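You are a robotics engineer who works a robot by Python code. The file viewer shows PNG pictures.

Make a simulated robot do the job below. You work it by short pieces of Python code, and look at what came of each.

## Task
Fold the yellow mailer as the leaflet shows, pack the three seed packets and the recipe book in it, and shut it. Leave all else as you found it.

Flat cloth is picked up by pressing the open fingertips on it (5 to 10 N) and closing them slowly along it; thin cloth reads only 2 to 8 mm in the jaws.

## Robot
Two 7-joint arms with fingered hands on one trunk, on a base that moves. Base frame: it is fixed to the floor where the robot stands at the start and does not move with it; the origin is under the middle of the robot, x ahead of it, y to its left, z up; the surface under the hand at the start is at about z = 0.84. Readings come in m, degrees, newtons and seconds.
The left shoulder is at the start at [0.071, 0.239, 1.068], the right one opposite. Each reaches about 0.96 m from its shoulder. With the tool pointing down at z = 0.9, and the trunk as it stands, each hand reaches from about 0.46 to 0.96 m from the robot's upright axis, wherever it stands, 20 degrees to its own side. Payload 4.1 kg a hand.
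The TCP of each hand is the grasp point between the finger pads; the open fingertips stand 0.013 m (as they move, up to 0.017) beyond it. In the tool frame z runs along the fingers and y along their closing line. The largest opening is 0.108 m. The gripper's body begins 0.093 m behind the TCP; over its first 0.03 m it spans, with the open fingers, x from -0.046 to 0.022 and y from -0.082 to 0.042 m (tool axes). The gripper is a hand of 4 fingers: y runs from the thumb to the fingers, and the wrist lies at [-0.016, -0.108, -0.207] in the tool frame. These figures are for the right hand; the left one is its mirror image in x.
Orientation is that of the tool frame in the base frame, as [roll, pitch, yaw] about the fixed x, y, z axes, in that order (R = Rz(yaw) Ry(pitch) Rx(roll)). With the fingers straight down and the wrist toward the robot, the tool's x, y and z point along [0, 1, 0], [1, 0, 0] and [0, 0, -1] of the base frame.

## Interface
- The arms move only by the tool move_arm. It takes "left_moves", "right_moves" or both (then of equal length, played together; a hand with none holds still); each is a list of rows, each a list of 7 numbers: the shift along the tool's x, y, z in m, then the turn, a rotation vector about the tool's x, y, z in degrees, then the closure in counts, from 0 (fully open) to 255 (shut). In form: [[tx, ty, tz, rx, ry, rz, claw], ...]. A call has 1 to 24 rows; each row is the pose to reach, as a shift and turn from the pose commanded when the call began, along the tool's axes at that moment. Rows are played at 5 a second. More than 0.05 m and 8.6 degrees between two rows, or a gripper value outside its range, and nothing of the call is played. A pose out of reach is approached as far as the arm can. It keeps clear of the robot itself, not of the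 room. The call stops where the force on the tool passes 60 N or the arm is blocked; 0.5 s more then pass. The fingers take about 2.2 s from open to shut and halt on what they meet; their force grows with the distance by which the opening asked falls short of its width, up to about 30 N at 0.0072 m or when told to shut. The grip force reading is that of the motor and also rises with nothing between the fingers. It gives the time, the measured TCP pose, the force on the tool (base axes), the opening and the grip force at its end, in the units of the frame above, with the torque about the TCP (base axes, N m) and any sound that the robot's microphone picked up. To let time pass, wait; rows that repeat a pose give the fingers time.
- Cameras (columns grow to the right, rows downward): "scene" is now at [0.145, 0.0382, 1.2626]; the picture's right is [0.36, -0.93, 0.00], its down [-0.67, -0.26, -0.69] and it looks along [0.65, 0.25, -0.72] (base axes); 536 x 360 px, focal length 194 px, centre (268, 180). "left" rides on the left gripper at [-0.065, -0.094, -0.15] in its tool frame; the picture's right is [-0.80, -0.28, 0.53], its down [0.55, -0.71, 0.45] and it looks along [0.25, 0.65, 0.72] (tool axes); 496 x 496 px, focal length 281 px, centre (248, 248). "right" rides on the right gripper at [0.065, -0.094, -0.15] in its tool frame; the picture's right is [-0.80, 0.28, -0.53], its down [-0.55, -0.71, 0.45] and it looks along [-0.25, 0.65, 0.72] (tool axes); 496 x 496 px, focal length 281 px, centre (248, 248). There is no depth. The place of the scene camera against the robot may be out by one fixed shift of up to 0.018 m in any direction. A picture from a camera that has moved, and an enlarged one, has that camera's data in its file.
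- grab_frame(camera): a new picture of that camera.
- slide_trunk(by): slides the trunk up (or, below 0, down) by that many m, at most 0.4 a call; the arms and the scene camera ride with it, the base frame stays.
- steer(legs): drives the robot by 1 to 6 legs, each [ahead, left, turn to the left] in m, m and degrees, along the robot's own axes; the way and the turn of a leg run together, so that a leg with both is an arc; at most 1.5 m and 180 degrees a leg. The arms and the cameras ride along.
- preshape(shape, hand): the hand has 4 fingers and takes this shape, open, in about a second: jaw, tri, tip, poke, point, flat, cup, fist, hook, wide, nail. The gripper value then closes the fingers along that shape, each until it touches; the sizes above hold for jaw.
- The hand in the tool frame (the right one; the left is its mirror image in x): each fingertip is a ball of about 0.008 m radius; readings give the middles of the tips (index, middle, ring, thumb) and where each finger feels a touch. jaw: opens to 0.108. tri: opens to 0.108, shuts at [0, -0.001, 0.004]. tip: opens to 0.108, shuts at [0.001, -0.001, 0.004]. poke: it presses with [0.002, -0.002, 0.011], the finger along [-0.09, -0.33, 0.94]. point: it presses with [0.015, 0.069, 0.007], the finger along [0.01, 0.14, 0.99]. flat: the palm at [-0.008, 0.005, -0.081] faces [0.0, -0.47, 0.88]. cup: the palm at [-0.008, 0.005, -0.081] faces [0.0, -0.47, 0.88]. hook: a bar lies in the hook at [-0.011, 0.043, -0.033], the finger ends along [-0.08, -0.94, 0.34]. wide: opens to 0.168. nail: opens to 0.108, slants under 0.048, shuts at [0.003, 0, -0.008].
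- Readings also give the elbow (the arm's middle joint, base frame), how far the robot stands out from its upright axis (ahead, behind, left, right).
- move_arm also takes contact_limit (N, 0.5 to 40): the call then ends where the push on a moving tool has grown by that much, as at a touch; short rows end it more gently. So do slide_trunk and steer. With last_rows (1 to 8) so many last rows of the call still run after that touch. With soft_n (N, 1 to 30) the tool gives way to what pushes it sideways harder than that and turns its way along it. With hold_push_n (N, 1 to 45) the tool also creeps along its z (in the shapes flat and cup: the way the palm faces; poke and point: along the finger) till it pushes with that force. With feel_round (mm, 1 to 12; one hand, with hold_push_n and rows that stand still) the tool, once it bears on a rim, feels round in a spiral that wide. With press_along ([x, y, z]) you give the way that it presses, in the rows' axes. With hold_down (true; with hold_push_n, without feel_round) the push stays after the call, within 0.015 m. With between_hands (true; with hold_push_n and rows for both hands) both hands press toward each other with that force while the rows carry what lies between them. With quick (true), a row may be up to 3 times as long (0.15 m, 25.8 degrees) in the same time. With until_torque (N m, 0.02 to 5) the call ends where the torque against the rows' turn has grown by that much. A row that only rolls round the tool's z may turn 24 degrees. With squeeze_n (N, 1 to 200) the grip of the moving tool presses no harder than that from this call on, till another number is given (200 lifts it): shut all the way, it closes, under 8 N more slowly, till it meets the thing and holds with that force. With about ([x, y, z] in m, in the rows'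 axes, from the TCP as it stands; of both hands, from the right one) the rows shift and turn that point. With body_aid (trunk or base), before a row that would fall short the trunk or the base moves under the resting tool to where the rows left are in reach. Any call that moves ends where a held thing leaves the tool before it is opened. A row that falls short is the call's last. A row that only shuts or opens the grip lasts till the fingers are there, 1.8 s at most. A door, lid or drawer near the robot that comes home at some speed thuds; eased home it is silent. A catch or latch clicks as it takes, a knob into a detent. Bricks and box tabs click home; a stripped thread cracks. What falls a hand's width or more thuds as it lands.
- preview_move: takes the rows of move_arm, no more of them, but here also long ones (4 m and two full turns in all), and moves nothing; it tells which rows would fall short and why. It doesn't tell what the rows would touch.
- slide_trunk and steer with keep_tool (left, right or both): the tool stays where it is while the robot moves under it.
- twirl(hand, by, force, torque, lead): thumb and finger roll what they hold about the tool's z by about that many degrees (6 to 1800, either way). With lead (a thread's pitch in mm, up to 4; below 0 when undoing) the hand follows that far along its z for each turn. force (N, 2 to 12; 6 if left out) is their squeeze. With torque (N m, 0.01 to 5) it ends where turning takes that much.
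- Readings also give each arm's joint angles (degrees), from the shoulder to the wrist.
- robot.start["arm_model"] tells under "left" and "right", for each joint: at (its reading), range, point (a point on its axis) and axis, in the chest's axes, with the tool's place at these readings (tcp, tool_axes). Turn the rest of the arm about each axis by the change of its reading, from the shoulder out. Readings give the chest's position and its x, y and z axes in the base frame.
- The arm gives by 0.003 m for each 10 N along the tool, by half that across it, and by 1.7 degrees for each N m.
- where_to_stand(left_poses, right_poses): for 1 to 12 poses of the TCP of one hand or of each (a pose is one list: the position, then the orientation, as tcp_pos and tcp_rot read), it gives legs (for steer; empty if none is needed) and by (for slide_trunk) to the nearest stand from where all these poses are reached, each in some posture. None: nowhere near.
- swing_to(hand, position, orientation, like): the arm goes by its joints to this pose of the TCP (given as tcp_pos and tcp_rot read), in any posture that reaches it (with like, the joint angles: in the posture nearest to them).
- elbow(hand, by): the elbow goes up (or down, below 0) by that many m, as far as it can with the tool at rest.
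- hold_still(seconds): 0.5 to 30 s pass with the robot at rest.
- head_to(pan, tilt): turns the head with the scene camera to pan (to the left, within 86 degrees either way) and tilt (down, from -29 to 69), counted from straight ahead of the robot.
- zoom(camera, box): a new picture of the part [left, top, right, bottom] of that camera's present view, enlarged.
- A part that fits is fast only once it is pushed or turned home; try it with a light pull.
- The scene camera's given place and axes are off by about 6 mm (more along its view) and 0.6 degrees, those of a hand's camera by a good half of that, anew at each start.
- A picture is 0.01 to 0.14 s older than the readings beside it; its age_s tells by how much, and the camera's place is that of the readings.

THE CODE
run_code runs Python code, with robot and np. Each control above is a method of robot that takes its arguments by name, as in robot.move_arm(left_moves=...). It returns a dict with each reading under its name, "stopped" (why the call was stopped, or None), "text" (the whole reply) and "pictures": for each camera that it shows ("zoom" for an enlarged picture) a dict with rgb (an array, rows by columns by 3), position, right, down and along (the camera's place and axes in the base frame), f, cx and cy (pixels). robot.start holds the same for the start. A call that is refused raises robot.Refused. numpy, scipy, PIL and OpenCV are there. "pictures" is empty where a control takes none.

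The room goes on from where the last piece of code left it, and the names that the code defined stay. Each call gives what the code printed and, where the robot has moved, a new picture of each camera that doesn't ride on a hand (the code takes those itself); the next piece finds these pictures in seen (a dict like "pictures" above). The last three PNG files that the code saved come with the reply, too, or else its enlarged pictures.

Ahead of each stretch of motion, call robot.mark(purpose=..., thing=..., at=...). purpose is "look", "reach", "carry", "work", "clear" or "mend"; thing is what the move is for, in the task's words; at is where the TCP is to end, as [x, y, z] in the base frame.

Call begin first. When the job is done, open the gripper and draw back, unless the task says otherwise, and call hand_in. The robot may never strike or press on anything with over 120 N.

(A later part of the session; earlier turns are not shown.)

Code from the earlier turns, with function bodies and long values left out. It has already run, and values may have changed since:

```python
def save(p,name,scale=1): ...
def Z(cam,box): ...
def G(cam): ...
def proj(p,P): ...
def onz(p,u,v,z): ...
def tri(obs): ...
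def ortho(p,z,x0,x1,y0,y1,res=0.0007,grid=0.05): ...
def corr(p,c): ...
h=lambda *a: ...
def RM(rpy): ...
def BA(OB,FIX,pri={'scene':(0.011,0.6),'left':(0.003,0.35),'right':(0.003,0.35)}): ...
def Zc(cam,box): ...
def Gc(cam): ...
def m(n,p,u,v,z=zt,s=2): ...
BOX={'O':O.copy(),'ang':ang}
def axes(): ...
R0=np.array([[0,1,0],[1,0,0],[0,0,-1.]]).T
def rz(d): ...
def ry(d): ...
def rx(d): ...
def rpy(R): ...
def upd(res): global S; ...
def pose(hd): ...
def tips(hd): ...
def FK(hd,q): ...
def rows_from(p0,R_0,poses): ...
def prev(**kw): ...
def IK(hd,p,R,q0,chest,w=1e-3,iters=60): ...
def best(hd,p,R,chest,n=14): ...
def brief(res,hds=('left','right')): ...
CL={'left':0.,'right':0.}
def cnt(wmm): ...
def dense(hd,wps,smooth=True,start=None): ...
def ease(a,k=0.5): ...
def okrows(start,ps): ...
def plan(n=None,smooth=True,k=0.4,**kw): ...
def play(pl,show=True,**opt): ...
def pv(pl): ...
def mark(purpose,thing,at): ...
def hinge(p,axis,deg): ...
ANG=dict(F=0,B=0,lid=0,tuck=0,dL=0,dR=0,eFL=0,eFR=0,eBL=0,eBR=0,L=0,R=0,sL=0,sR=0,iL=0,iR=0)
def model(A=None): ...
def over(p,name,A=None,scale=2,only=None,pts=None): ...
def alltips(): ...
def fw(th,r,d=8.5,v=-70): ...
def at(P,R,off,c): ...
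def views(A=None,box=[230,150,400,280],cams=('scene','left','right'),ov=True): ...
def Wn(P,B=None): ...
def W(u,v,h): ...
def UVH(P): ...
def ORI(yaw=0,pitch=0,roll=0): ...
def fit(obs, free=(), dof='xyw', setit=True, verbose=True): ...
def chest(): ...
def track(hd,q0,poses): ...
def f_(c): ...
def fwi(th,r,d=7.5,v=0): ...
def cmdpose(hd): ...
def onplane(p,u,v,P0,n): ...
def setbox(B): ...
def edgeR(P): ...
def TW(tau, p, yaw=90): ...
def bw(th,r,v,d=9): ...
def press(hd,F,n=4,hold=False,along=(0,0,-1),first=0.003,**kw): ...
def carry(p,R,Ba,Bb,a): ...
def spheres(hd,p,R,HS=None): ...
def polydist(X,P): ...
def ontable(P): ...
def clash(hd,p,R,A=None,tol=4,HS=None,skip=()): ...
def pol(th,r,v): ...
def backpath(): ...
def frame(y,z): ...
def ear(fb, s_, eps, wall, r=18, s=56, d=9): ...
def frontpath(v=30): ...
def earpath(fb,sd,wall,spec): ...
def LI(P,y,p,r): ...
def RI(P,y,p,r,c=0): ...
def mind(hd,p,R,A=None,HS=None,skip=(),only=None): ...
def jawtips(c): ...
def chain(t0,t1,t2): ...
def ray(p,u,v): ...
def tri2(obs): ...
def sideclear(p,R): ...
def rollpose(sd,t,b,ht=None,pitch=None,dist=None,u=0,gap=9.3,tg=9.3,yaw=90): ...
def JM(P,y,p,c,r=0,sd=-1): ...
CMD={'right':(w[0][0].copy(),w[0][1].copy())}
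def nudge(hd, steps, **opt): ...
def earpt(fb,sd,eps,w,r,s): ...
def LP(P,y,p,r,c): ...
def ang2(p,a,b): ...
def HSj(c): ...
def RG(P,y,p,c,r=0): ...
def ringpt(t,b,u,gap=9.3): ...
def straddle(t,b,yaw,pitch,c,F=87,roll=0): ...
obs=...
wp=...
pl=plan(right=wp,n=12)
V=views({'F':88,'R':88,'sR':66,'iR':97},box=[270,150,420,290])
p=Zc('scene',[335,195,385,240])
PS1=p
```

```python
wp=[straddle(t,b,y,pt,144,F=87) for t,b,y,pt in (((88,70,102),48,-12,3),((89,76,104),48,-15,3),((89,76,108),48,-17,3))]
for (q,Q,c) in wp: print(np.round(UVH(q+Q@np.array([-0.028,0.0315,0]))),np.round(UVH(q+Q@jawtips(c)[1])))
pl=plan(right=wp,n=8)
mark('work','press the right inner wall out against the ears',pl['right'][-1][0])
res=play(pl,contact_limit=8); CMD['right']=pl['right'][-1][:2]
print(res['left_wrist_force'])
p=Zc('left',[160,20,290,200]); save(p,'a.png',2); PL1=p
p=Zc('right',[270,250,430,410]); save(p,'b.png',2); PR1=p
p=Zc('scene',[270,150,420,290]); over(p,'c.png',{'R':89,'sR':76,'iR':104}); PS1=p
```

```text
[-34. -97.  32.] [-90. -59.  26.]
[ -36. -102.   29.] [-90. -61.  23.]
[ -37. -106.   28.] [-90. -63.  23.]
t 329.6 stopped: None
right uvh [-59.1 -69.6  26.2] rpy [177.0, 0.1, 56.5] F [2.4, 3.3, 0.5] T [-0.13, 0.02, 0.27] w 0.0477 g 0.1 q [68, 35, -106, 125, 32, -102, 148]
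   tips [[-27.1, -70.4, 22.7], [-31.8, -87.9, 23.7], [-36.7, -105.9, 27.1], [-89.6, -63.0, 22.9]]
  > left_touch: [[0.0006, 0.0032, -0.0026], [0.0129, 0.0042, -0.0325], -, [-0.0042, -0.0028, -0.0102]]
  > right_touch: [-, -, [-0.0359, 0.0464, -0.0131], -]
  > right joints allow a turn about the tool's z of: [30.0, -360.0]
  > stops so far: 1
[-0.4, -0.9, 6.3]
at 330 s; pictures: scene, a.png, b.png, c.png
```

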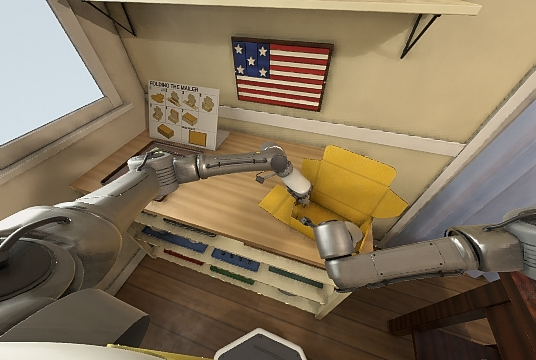

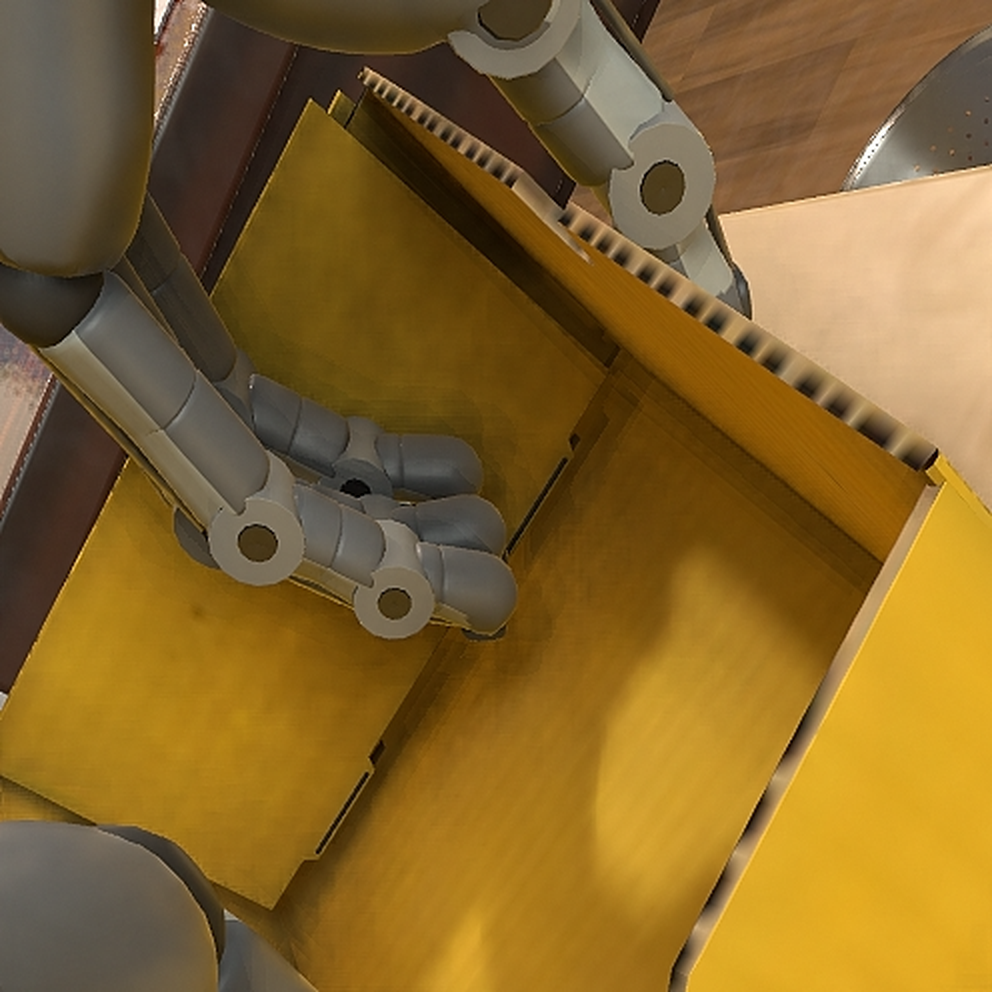

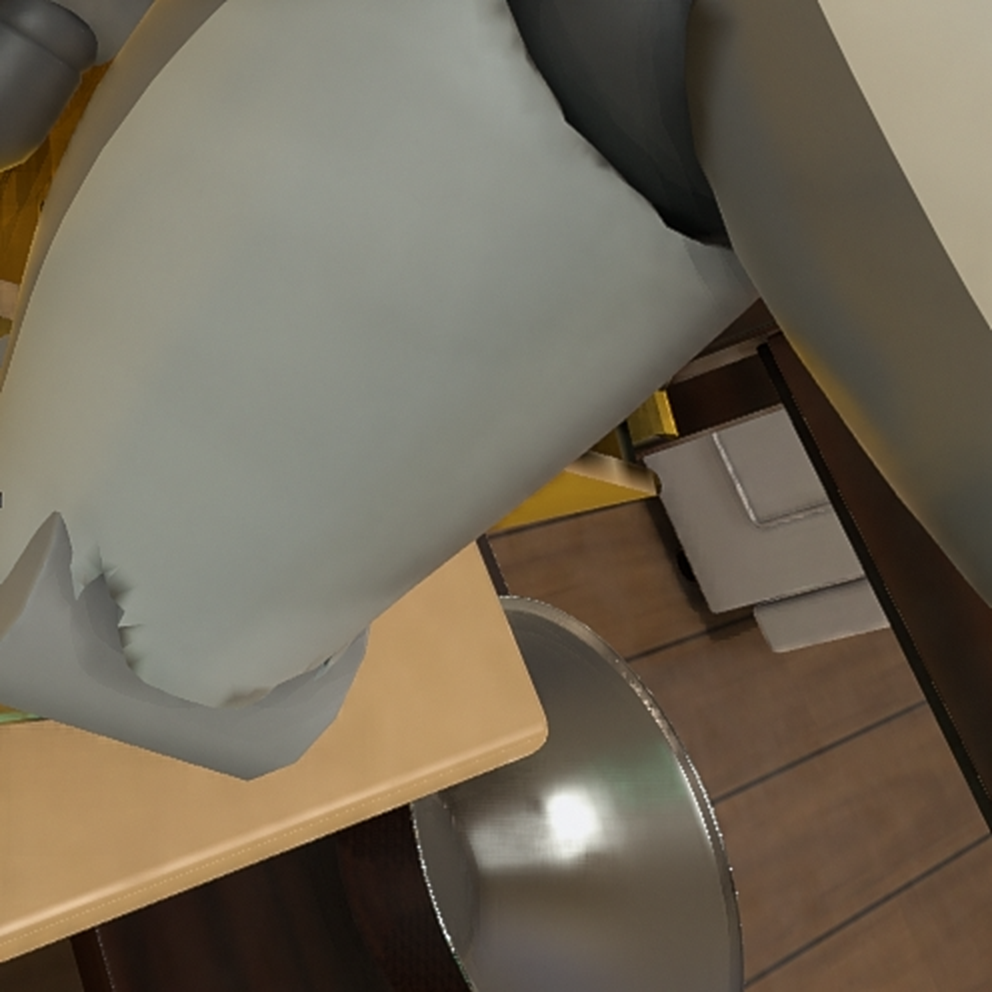

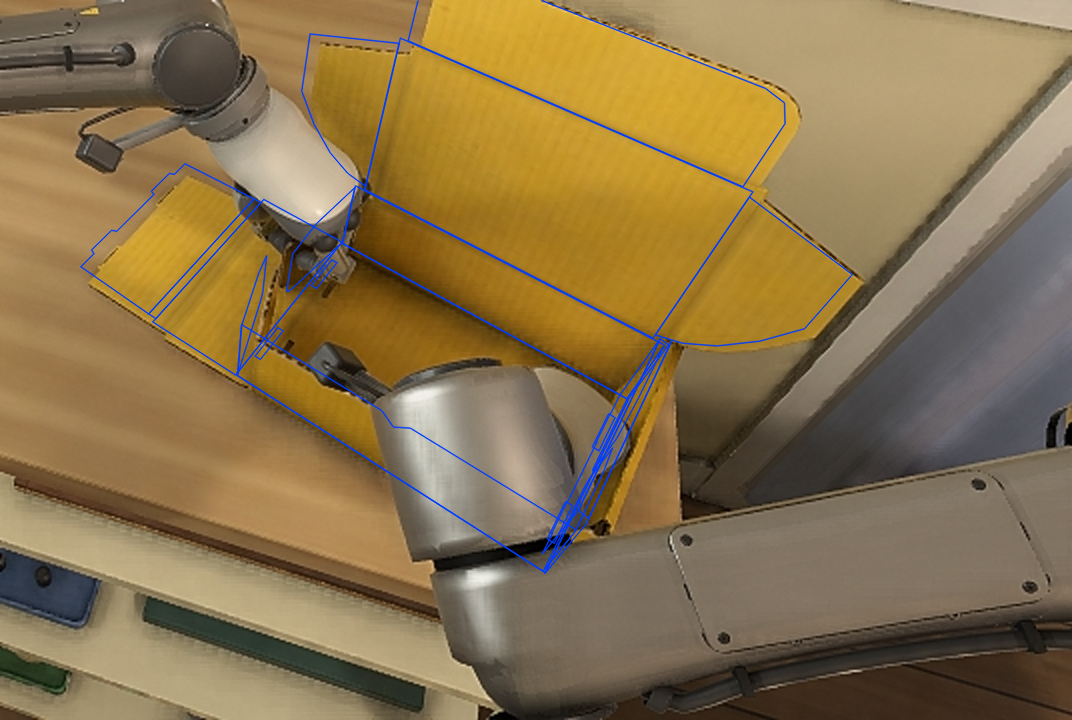

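```python
obs=[(PS1,191,178,'iL',10),(PS1,90,283,'iL',1),(PS1,164,337,'L',1),(PS1,259,343,'F',5),(PS1,766,190,'lid',1),(PS1,863,283,'dR',5),(PS1,321,44,'dL',5),(PS1,411,47,'lid',2),(PS1,283,268,'eFL',3),(PS1,246,384,'base',3)]
ANG.update(R=88,sR=62,iR=108)
fit(obs,free=('F','B','dR','eFL'),dof='xyw')
over(PS1,'a.png',pts=alltips()); over(PL1,'b.png',pts=alltips())
print(np.round(UVH(tips('right')),1),np.round(UVH(tips('left')),1))
T=(88,60,106)
def RK(yaw,pitch,c,u,b=37,gap=10.5,roll=0): return RG(ringpt(T,b,u,gap),yaw,pitch,c,roll)
sw=[RK(-8,3,70,-32,42,12),RK(10,2,35,-26,37,11.5),RK(35,0,25,-18,36,10),RK(60,0,40,-4,36,10),RK(80,0,90,10,37,9.5),RK(90,0,150,16,40,9.3)]
pl=plan(right=sw,n=20); pv(pl)
for q,Q,c in pl['right']: print(np.round(UVH(q+Q@np.array([-0.028,0.062-0.054*c/255,0]))),np.round(UVH(q+Q@jawtips(c)[1])),round(c),clash('right',q,Q,{'R':T[0],'sR':T[1],'iR':T[2]},HS=HSj(c),tol=2))
```

```text
O [ 0.5799 -0.0599  0.8415] rpy [  0.       0.     -14.3677] {'F': np.float64(83.1), 'B': np.float64(92.3), 'dR': np.float64(7.9), 'eFL': np.float64(75.4)} res [6. 2. 1. 3. 5. 3. 5. 2. 1. 6.]
[[-33.5 -58.   22.7]
 [-39.  -75.2  23.7]
 [-44.7 -92.9  27.1]
 [-95.6 -47.7  22.9]] [[ 15.7 131.2  38.9]
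 [ 13.2 140.7  94.3]
 [ 30.1 143.2 107.4]
 [ 19.1 146.7  40.1]]
rows 20
every row is in reach
right fingertips at the last pose, as now bent (base frame): [[0.537, -0.147, 0.88], [0.555, -0.152, 0.881], [0.572, -0.156, 0.884], [0.532, -0.211, 0.883]]
[-41. -93.  33.] [-104.  -49.   27.] 120 ['rgtip/iR 1']
[-36. -92.  39.] [-114.  -52.   32.] 93 []
[-32. -91.  42.] [-123.  -57.   35.] 68 []
[-31. -91.  44.] [-129.  -65.   37.] 58 []
[-29. -92.  45.] [-134.  -77.   39.] 47 []
[-26. -93.  46.] [-136.  -90.   40.] 36 []
[-24. -94.  47.] [-135. -102.   42.] 33 []
[-21. -94.  47.] [-132. -115.   43.] 30 []
[-19. -95.  47.] [-128. -129.   44.] 28 []
[-18. -95.  47.] [-122. -143.   45.] 25 ['rgDIP/iR 1']
[-16. -96.  47.] [-113. -154.   45.] 29 ['rgtip/iR 1', 'rgDIP/iR 0']
[-12. -96.  47.] [-100. -164.   45.] 33 ['rgtip/iR 1', 'rgDIP/iR 0']
[ -7. -96.  47.] [ -87. -172.   45.] 37 ['rgtip/iR 1', 'rgDIP/iR 0']
[ -3. -95.  47.] [ -73. -177.   45.] 43 ['rgDIP/iR 0']
[  0. -96.  47.] [ -59. -179.   44.] 58 ['rgtip/iR 1', 'rgDIP/iR 0']
[  4. -97.  46.] [ -45. -179.   44.] 72 ['rgtip/iR 0', 'rgDIP/iR 0']
[  8. -96.  46.] [ -33. -177.   44.] 84 ['rgtip/iR 0', 'rgDIP/iR 1']
[ 11. -96.  45.] [ -23. -172.   43.] 104 ['rgtip/iR 1']
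[ 14. -96.  44.] [ -16. -163.   42.] 129 ['ixtip/iR 1', 'mdtip/iR 0', 'rgtip/iR 0']
[ 16. -95.  43.] [ -10. -155.   40.] 150 ['ixtip/iR 0', 'mdtip/iR 0', 'rgtip/iR 1']
at 330 s; pictures: scene, a.png, b.png
```

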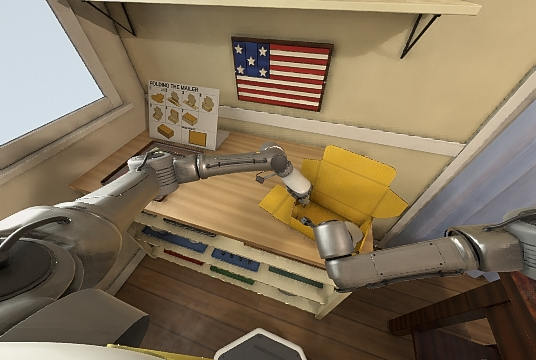

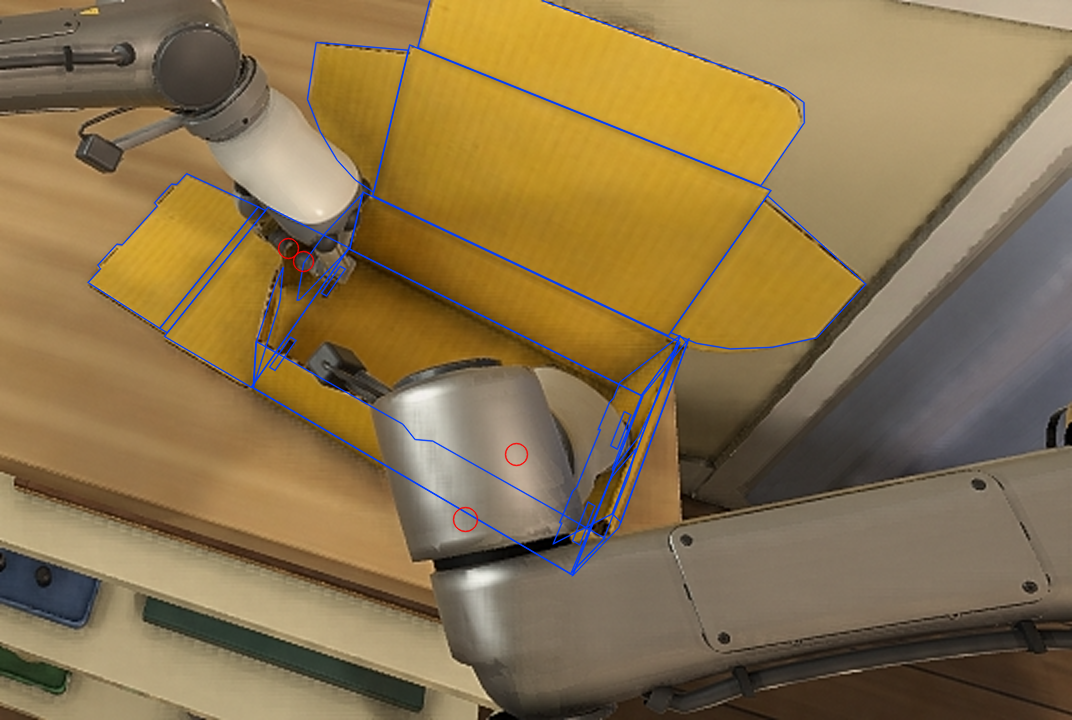

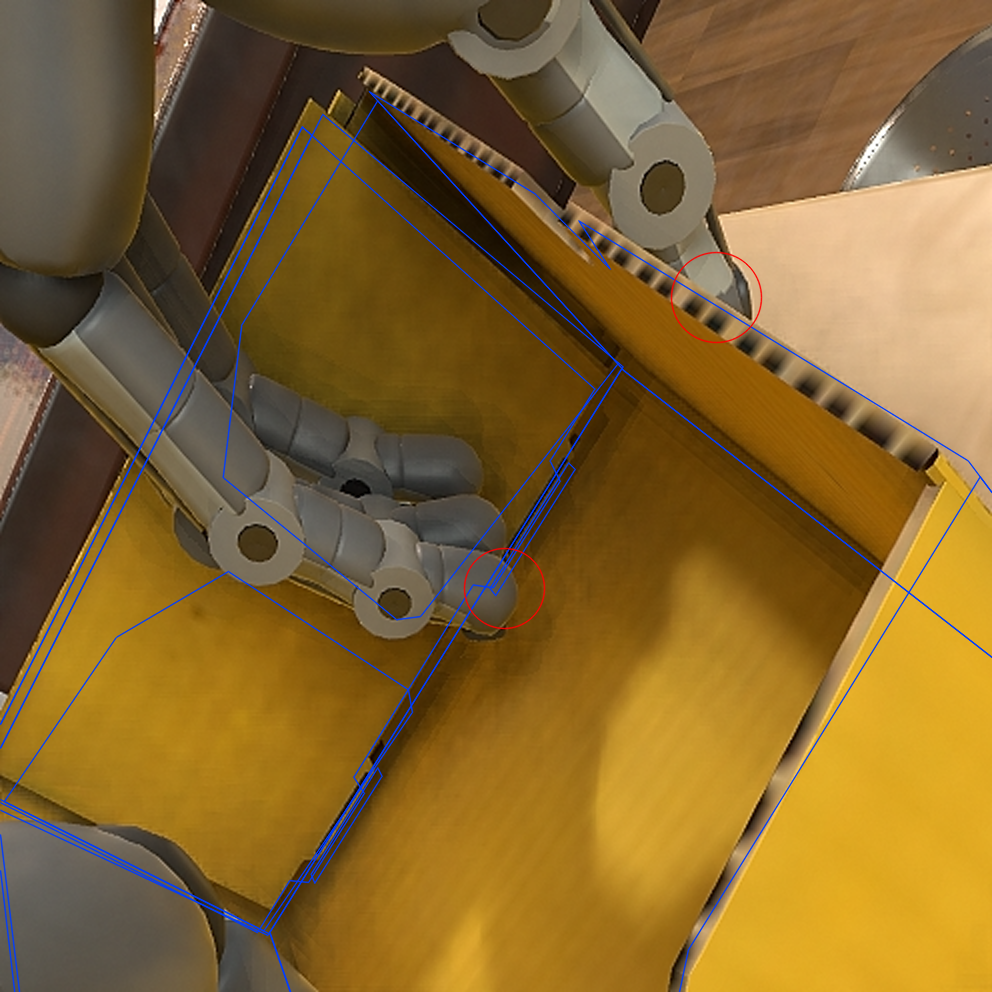

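```python
mark('work','hold the mailer down by the back left ear',CMD['left'][0]-[0,0,0.003])
res=nudge('left',[(0,0,-3),(0,0,-3)])
T=(88,55,103)
def RK(yaw,pitch,c,u,b=44,gap=10.5,roll=0): return RG(ringpt(T,b,u,gap),yaw,pitch,c,roll)
sw=[RK(-8,2,70,-32,46,11.5),RK(10,0,30,-26,44,11),RK(35,-2,18,-20,43,10.5),RK(60,-2,35,-8,43,10.5),RK(80,0,90,6,44,10),RK(90,0,150,10,45,9.6)]
pl=plan(right=sw,n=20)
for q,Q,c in pl['right']: print(np.round(UVH(q+Q@np.array([-0.028,0.062-0.054*c/255,0]))),np.round(UVH(q+Q@jawtips(c)[1])),round(c),clash('right',q,Q,{'R':T[0],'sR':T[1],'iR':T[2]},HS=HSj(c),tol=3,skip=('rgtip','rgDIP','mdtip','ixtip')))
pl=plan(right=sw[:2],n=7)
mark('reach','right outer wall, with the thumb',pl['right'][-1][0])
res=play(pl,contact_limit=10)
```

```text
t 330.4 stopped: None
left uvh [ 23.2 138.1  31.4] rpy [179.8, -16.9, -19.0] F [-3.7, -1.3, 10.6] T [-0.01, 0.01, -0.15] w 0.0005 g 10.5 q [51, 40, -60, 94, 87, -54, -64]
   tips [[16.0, 131.3, 38.6], [14.0, 141.5, 95.7], [30.2, 143.3, 107.2], [19.4, 146.8, 39.8]]
  > left_touch: [[-0.0005, 0.003, -0.0022], [0.0134, 0.0038, -0.0333], -, [-0.0042, -0.0027, -0.0094]]
  > right_touch: [-, -, [-0.0353, 0.0467, -0.0133], -]
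  > left joints allow a turn about the tool's z of: [160.0, -100.0]
  > stops so far: 1
[-41. -90.  34.] [-105.  -46.   28.] 120 []
[-36. -87.  39.] [-114.  -47.   34.] 93 []
[-32. -85.  42.] [-123.  -51.   37.] 68 []
[-30. -85.  43.] [-129.  -59.   38.] 56 []
[-29. -86.  43.] [-135.  -71.   40.] 44 []
[-26. -87.  43.] [-138.  -84.   41.] 31 []
[-24. -87.  44.] [-138.  -96.   43.] 27 []
[-23. -88.  44.] [-136. -110.   44.] 24 []
[-21. -88.  44.] [-132. -124.   45.] 21 []
[-20. -88.  44.] [-127. -137.   46.] 18 []
[-18. -89.  44.] [-117. -149.   46.] 23 []
[-15. -89.  44.] [-105. -159.   46.] 27 []
[-11. -89.  44.] [ -91. -166.   46.] 32 []
[ -8. -88.  44.] [ -78. -171.   46.] 39 []
[ -4. -89.  44.] [ -64. -173.   44.] 55 []
[  1. -89.  44.] [ -49. -172.   43.] 70 []
[  5. -89.  43.] [ -37. -170.   41.] 84 []
[  7. -89.  43.] [ -28. -164.   40.] 104 []
[  9. -89.  42.] [ -21. -156.   40.] 129 []
[ 10. -88.  42.] [ -16. -149.   39.] 150 []
t 332.6 stopped: None
right uvh [-86.4 -69.2  44.1] rpy [179.5, 0.2, 85.4] F [-0.3, 1.1, 1.0] T [-0.02, -0.06, 0.02] w 0.0937 g 0.0 q [73, 45, -116, 133, 16, -84, 130]
   tips [[-35.5, -52.4, 38.8], [-32.7, -70.2, 41.0], [-23.8, -86.5, 43.7], [-138.3, -84.4, 40.2]]
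  > left_touch: [[-0.0002, 0.0015, -0.0017], [0.0133, 0.0037, -0.0335], -, [-0.0033, -0.0024, -0.0104]]
  > right_touch: [-, -, [-0.0327, 0.0589, 0.0044], -]
  > right joints allow a turn about the tool's z of: [60.0, -360.0]
  > stops so far: 1
at 333 s; pictures: scene
```

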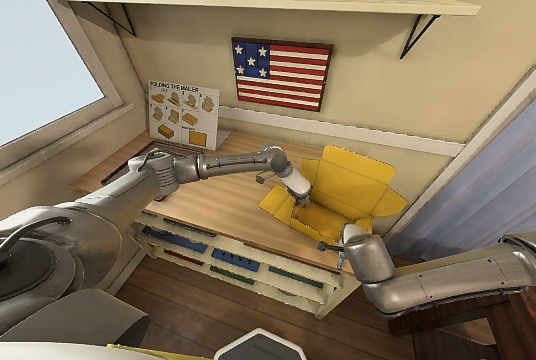

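```python
T=(88,57,105)
sw=[RK(35,-2,18,-20,43,10.5),RK(60,-2,35,-8,43,10.5),RK(80,0,90,4,44,10),RK(90,0,150,8,45,9.6)]
pl=plan(right=sw,n=16)
mark('reach','right outer wall, with the thumb',pl['right'][-1][0])
res=play(pl,contact_limit=10); CMD['right']=pl['right'][-1][:2]
V=views({'R':88,'sR':57,'iR':105},box=[280,150,430,290])
```

```text
t 337.7 stopped: None
right uvh [ -19.3 -122.9   39.1] rpy [179.9, -0.2, 165.3] F [0.7, 0.8, -0.4] T [0.0, 0.0, 0.02] w 0.0519 g 4.8 q [82, 61, -126, 106, -8, 7, 78]
   tips [[-28.0, -88.0, 35.0], [-9.4, -86.7, 35.9], [8.3, -72.6, 39.1], [-18.0, -151.5, 35.7]]
  > left_touch: [[0.0008, 0.0021, -0.0021], [0.0132, 0.0031, -0.0342], -, [-0.0041, -0.0037, -0.0103]]
  > right_touch: [[0.0085, 0.0289, 0.0081], [-0.0102, 0.031, 0.0078], -, -]
  > right joints allow a turn about the tool's z of: [150.0, -360.0]
  > stops so far: 1
at 338 s; pictures: scene, a.png, b.png, c.png
```

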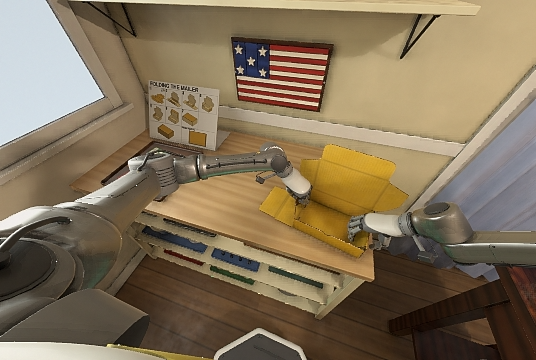

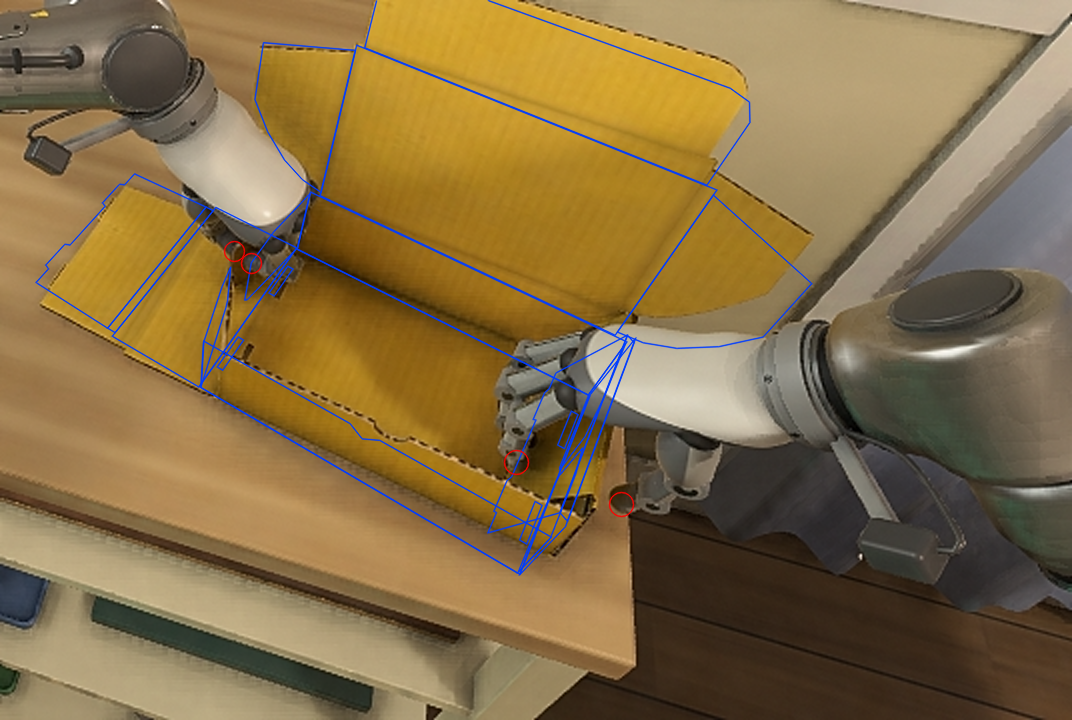

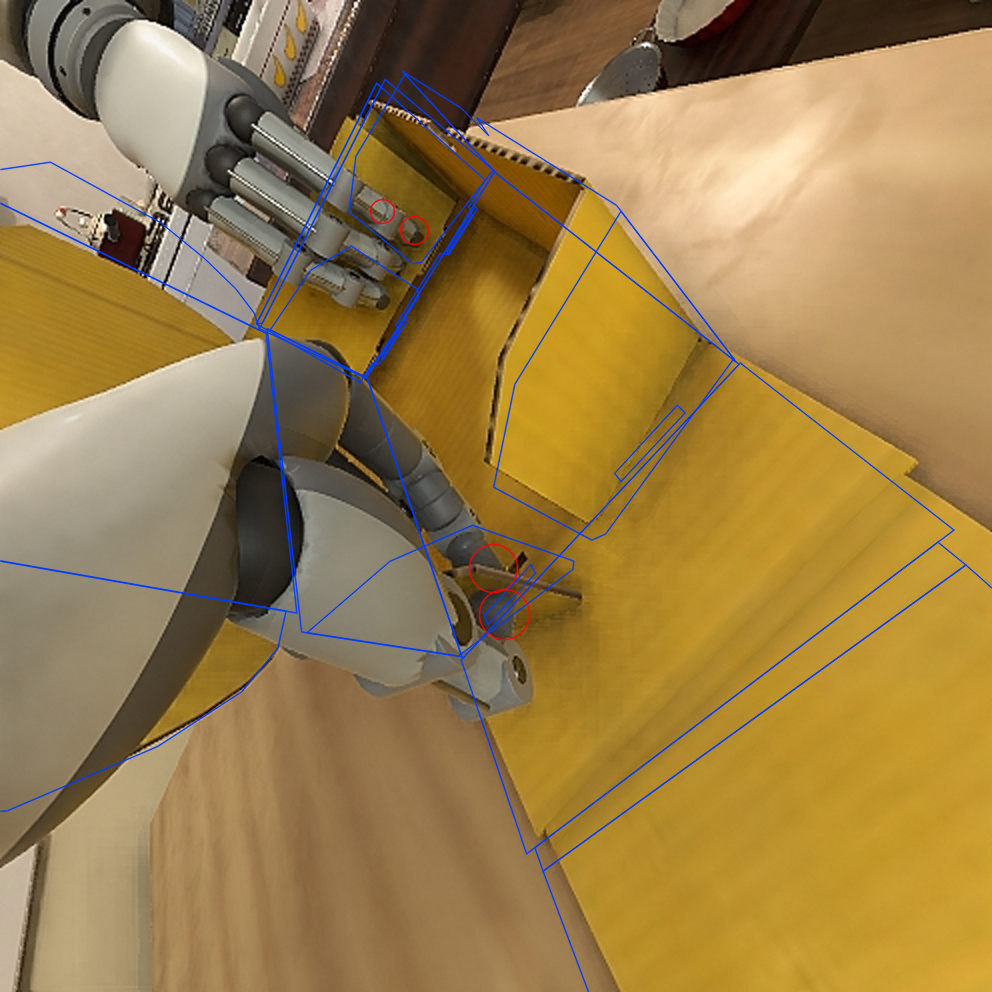

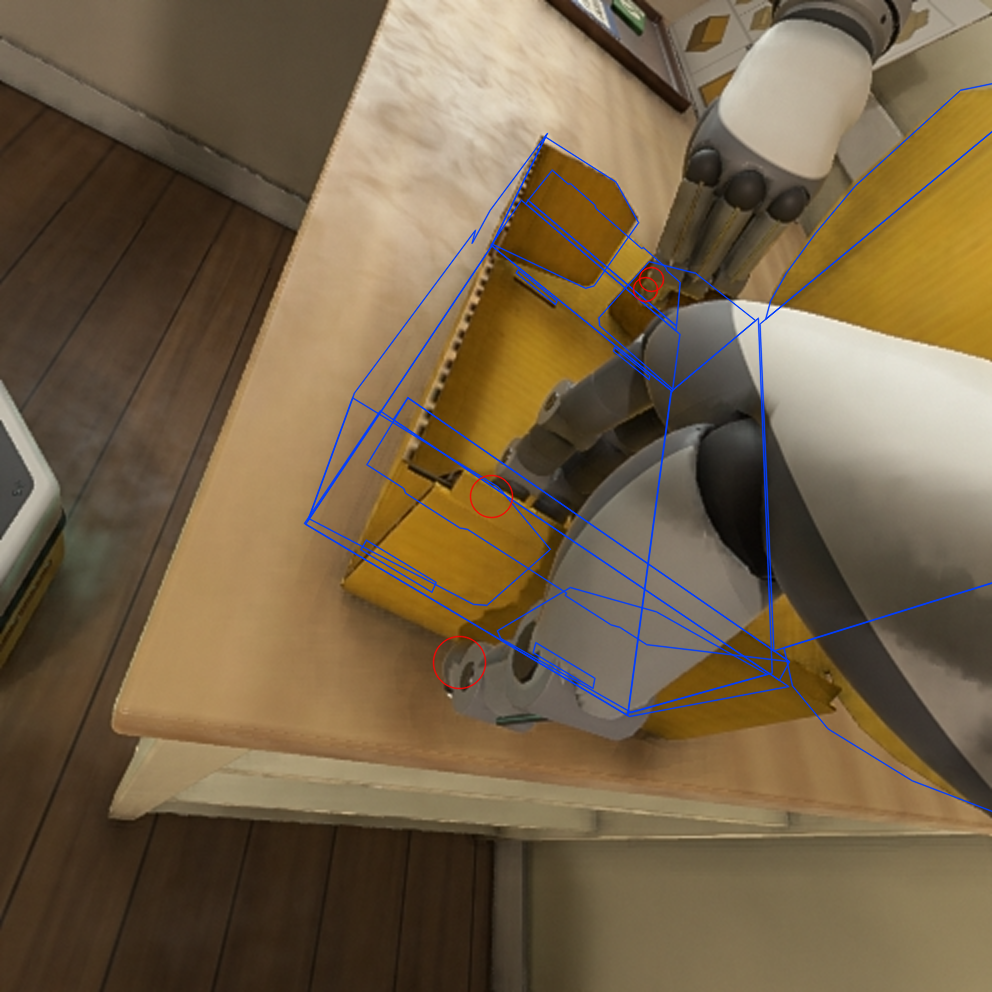

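```python
Vs=V['scene']
obs=[(Vs,125,186,'iL',10),(Vs,42,304,'iL',1),(Vs,126,356,'L',1),(Vs,224,359,'F',5),(Vs,720,172,'lid',1),(Vs,811,238,'dR',5),(Vs,264,47,'dL',5),(Vs,231,283,'eFL',3),(Vs,217,396,'base',3),(Vs,553,555,'base',0),(Vs,574,513,'F',1),(Vs,385,431,'F',4)]
ANG.update(R=88,sR=55,iR=105)
fit(obs,free=('F','B','dR','eFL'),dof='xyw')
p=Zc('scene',[330,200,390,265]); over(p,'a.png',pts=alltips()); PS1=p
p=Zc('right',[170,200,330,360]); save(p,'b.png',2)
p=Zc('left',[100,40,280,220]); save(p,'c.png',2)
print(np.round(UVH(tips('right')),1),np.round(UVH(tips('left')),1),np.round(rpy(BOX['R'].T@pose('right')[1]@R0.T)))
```

```text
O [ 0.5901 -0.0691  0.8415] rpy [ 0.      0.     -8.3489] {'F': np.float64(80.3), 'B': np.float64(93.2), 'dR': np.float64(-2.4), 'eFL': np.float64(71.3)} res [ 1.  3.  3.  2.  4.  9.  8.  9.  1.  1. 17.  7.]
[[ -48.5  -77.    35. ]
 [ -29.9  -77.6   35.9]
 [ -10.8  -65.5   39.1]
 [ -45.2 -141.2   35.7]] [[ 18.3 135.8  36.1]
 [ 17.4 146.1  93.2]
 [ 33.7 146.2 104.7]
 [ 23.  152.   36.5]] [ 0. -0. 84.]
at 338 s; pictures: a.png, b.png, c.png
```

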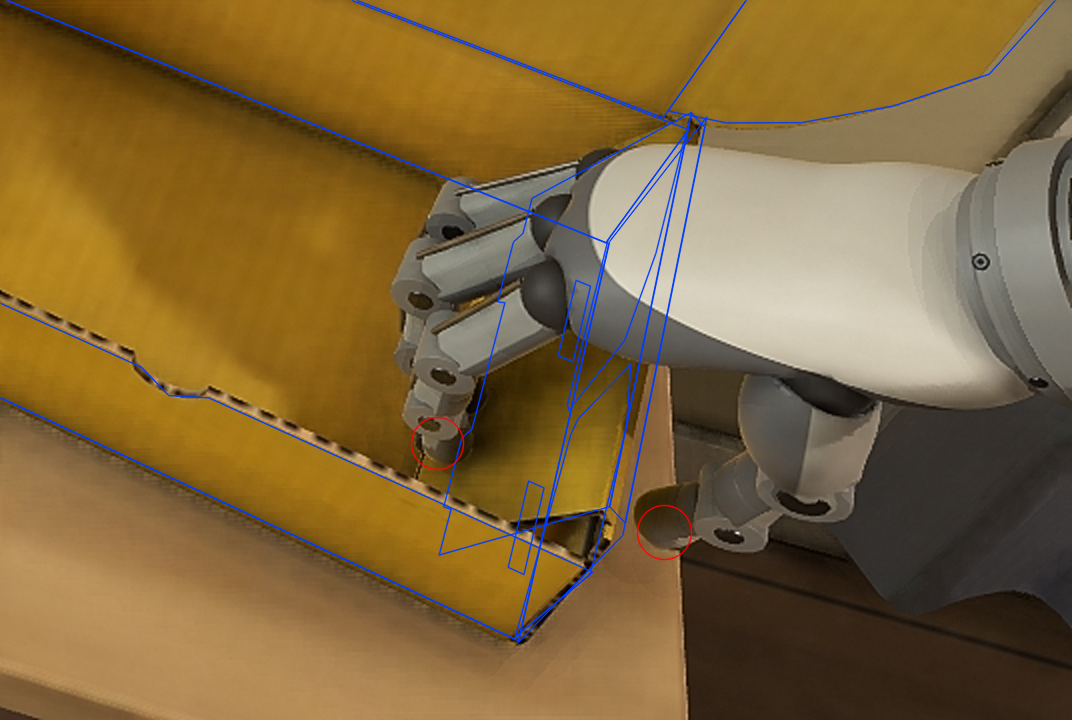

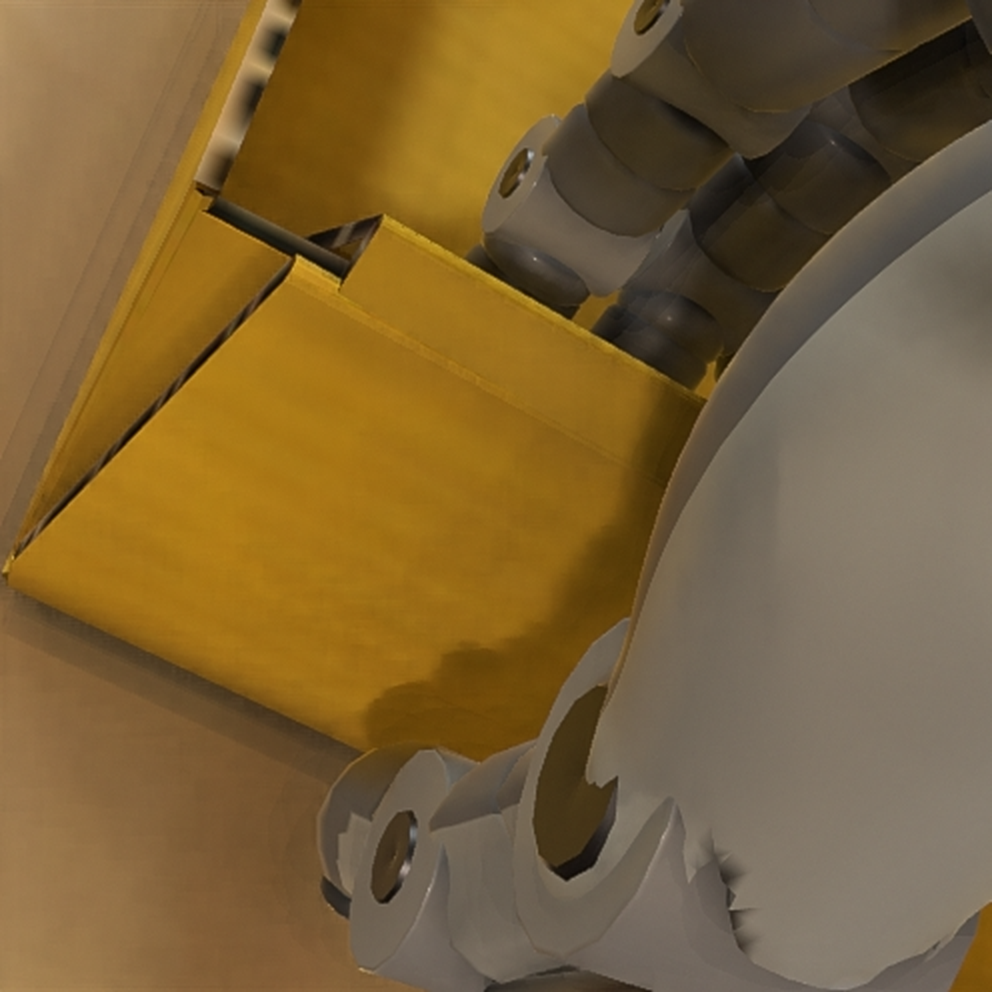

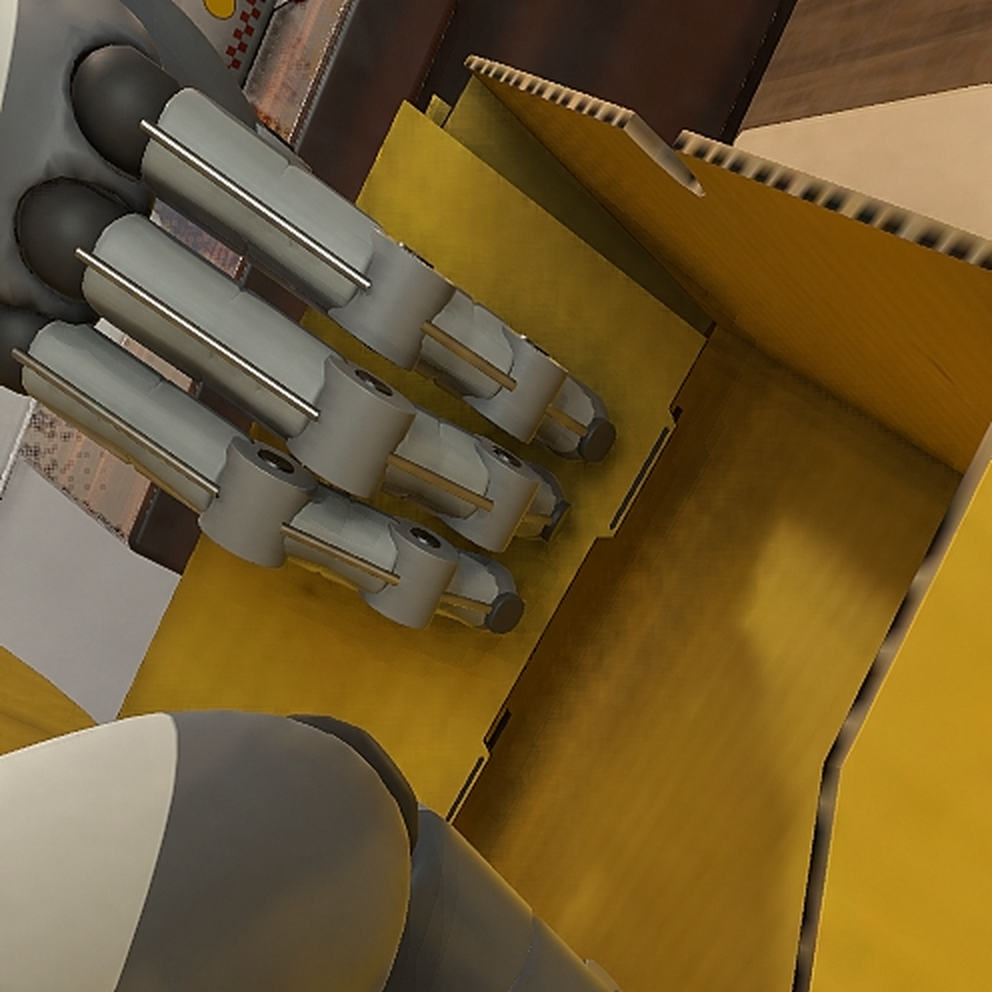

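```python
def PJ(u,v,h,yaw,c,pitch=0): return (W(u,v,h),ORI(yaw,pitch,0),c)
p0,R0_=pose('right'); print(np.round(UVH(p0)))
wp=[PJ(-39,-112,38,86,172),PJ(-39,-114,36,88,198),PJ(-39,-115.5,35,90,224),PJ(-39,-116,34,90,245),PJ(-39,-116,34,90,255),PJ(-39,-116,34,90,255),PJ(-39,-116,34,90,255)]
mark('work','press the right inner wall out against the ears',wp[-1][0])
res=upd(robot.move_arm(right_moves=rows_from(*CMD['right'],wp),squeeze_n=16)); CMD['right']=wp[-1][:2]; CL['right']=255; brief(res)
p=Zc('scene',[280,150,430,290]); over(p,'a.png',{'R':90,'sR':60,'iR':120},pts=alltips()); PS1=p
p=Zc('right',[170,200,330,360]); save(p,'b.png',2)
p=Zc('left',[100,40,280,220]); save(p,'c.png',2)
```

```text
[ -44. -113.   39.]
t 344.8 stopped: None
left uvh [ 26.6 142.   29. ] rpy [179.9, -16.9, -19.1] F [-1.0, -1.8, 9.6] T [-0.01, 0.01, -0.11] w 0.0006 g 9.9 q [51, 40, -60, 94, 87, -54, -64]
   tips [[19.9, 136.0, 35.4], [17.8, 146.3, 93.3], [34.1, 146.3, 104.8], [23.4, 152.1, 36.6]]
right uvh [ -37.2 -115.8   35.9] rpy [179.3, -0.2, 171.5] F [2.9, 5.1, 5.8] T [0.15, -0.04, -0.04] w 0.0409 g 4.7 q [81, 60, -125, 101, -9, 14, 74]
   tips [[-44.6, -85.1, 32.5], [-27.1, -84.9, 32.1], [-9.4, -80.7, 36.3], [-35.9, -137.0, 33.1]]
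  > left_mean force: [-1.44, -1.62, 8.87]
  > left_touch: [[0.001, 0.0019, -0.0018], [0.0124, 0.0028, -0.0344], -, [-0.0041, -0.003, -0.0102]]
  > right_mean force: [2.18, 5.36, 4.66]
  > right_touch: [[0.0083, 0.0251, 0.0079], [-0.0105, 0.0259, 0.0072], -, -]
  > right joints allow a turn about the tool's z of: [160.0, -290.0]
  > stops so far: 1
at 346 s; pictures: scene, a.png, b.png, c.png
```

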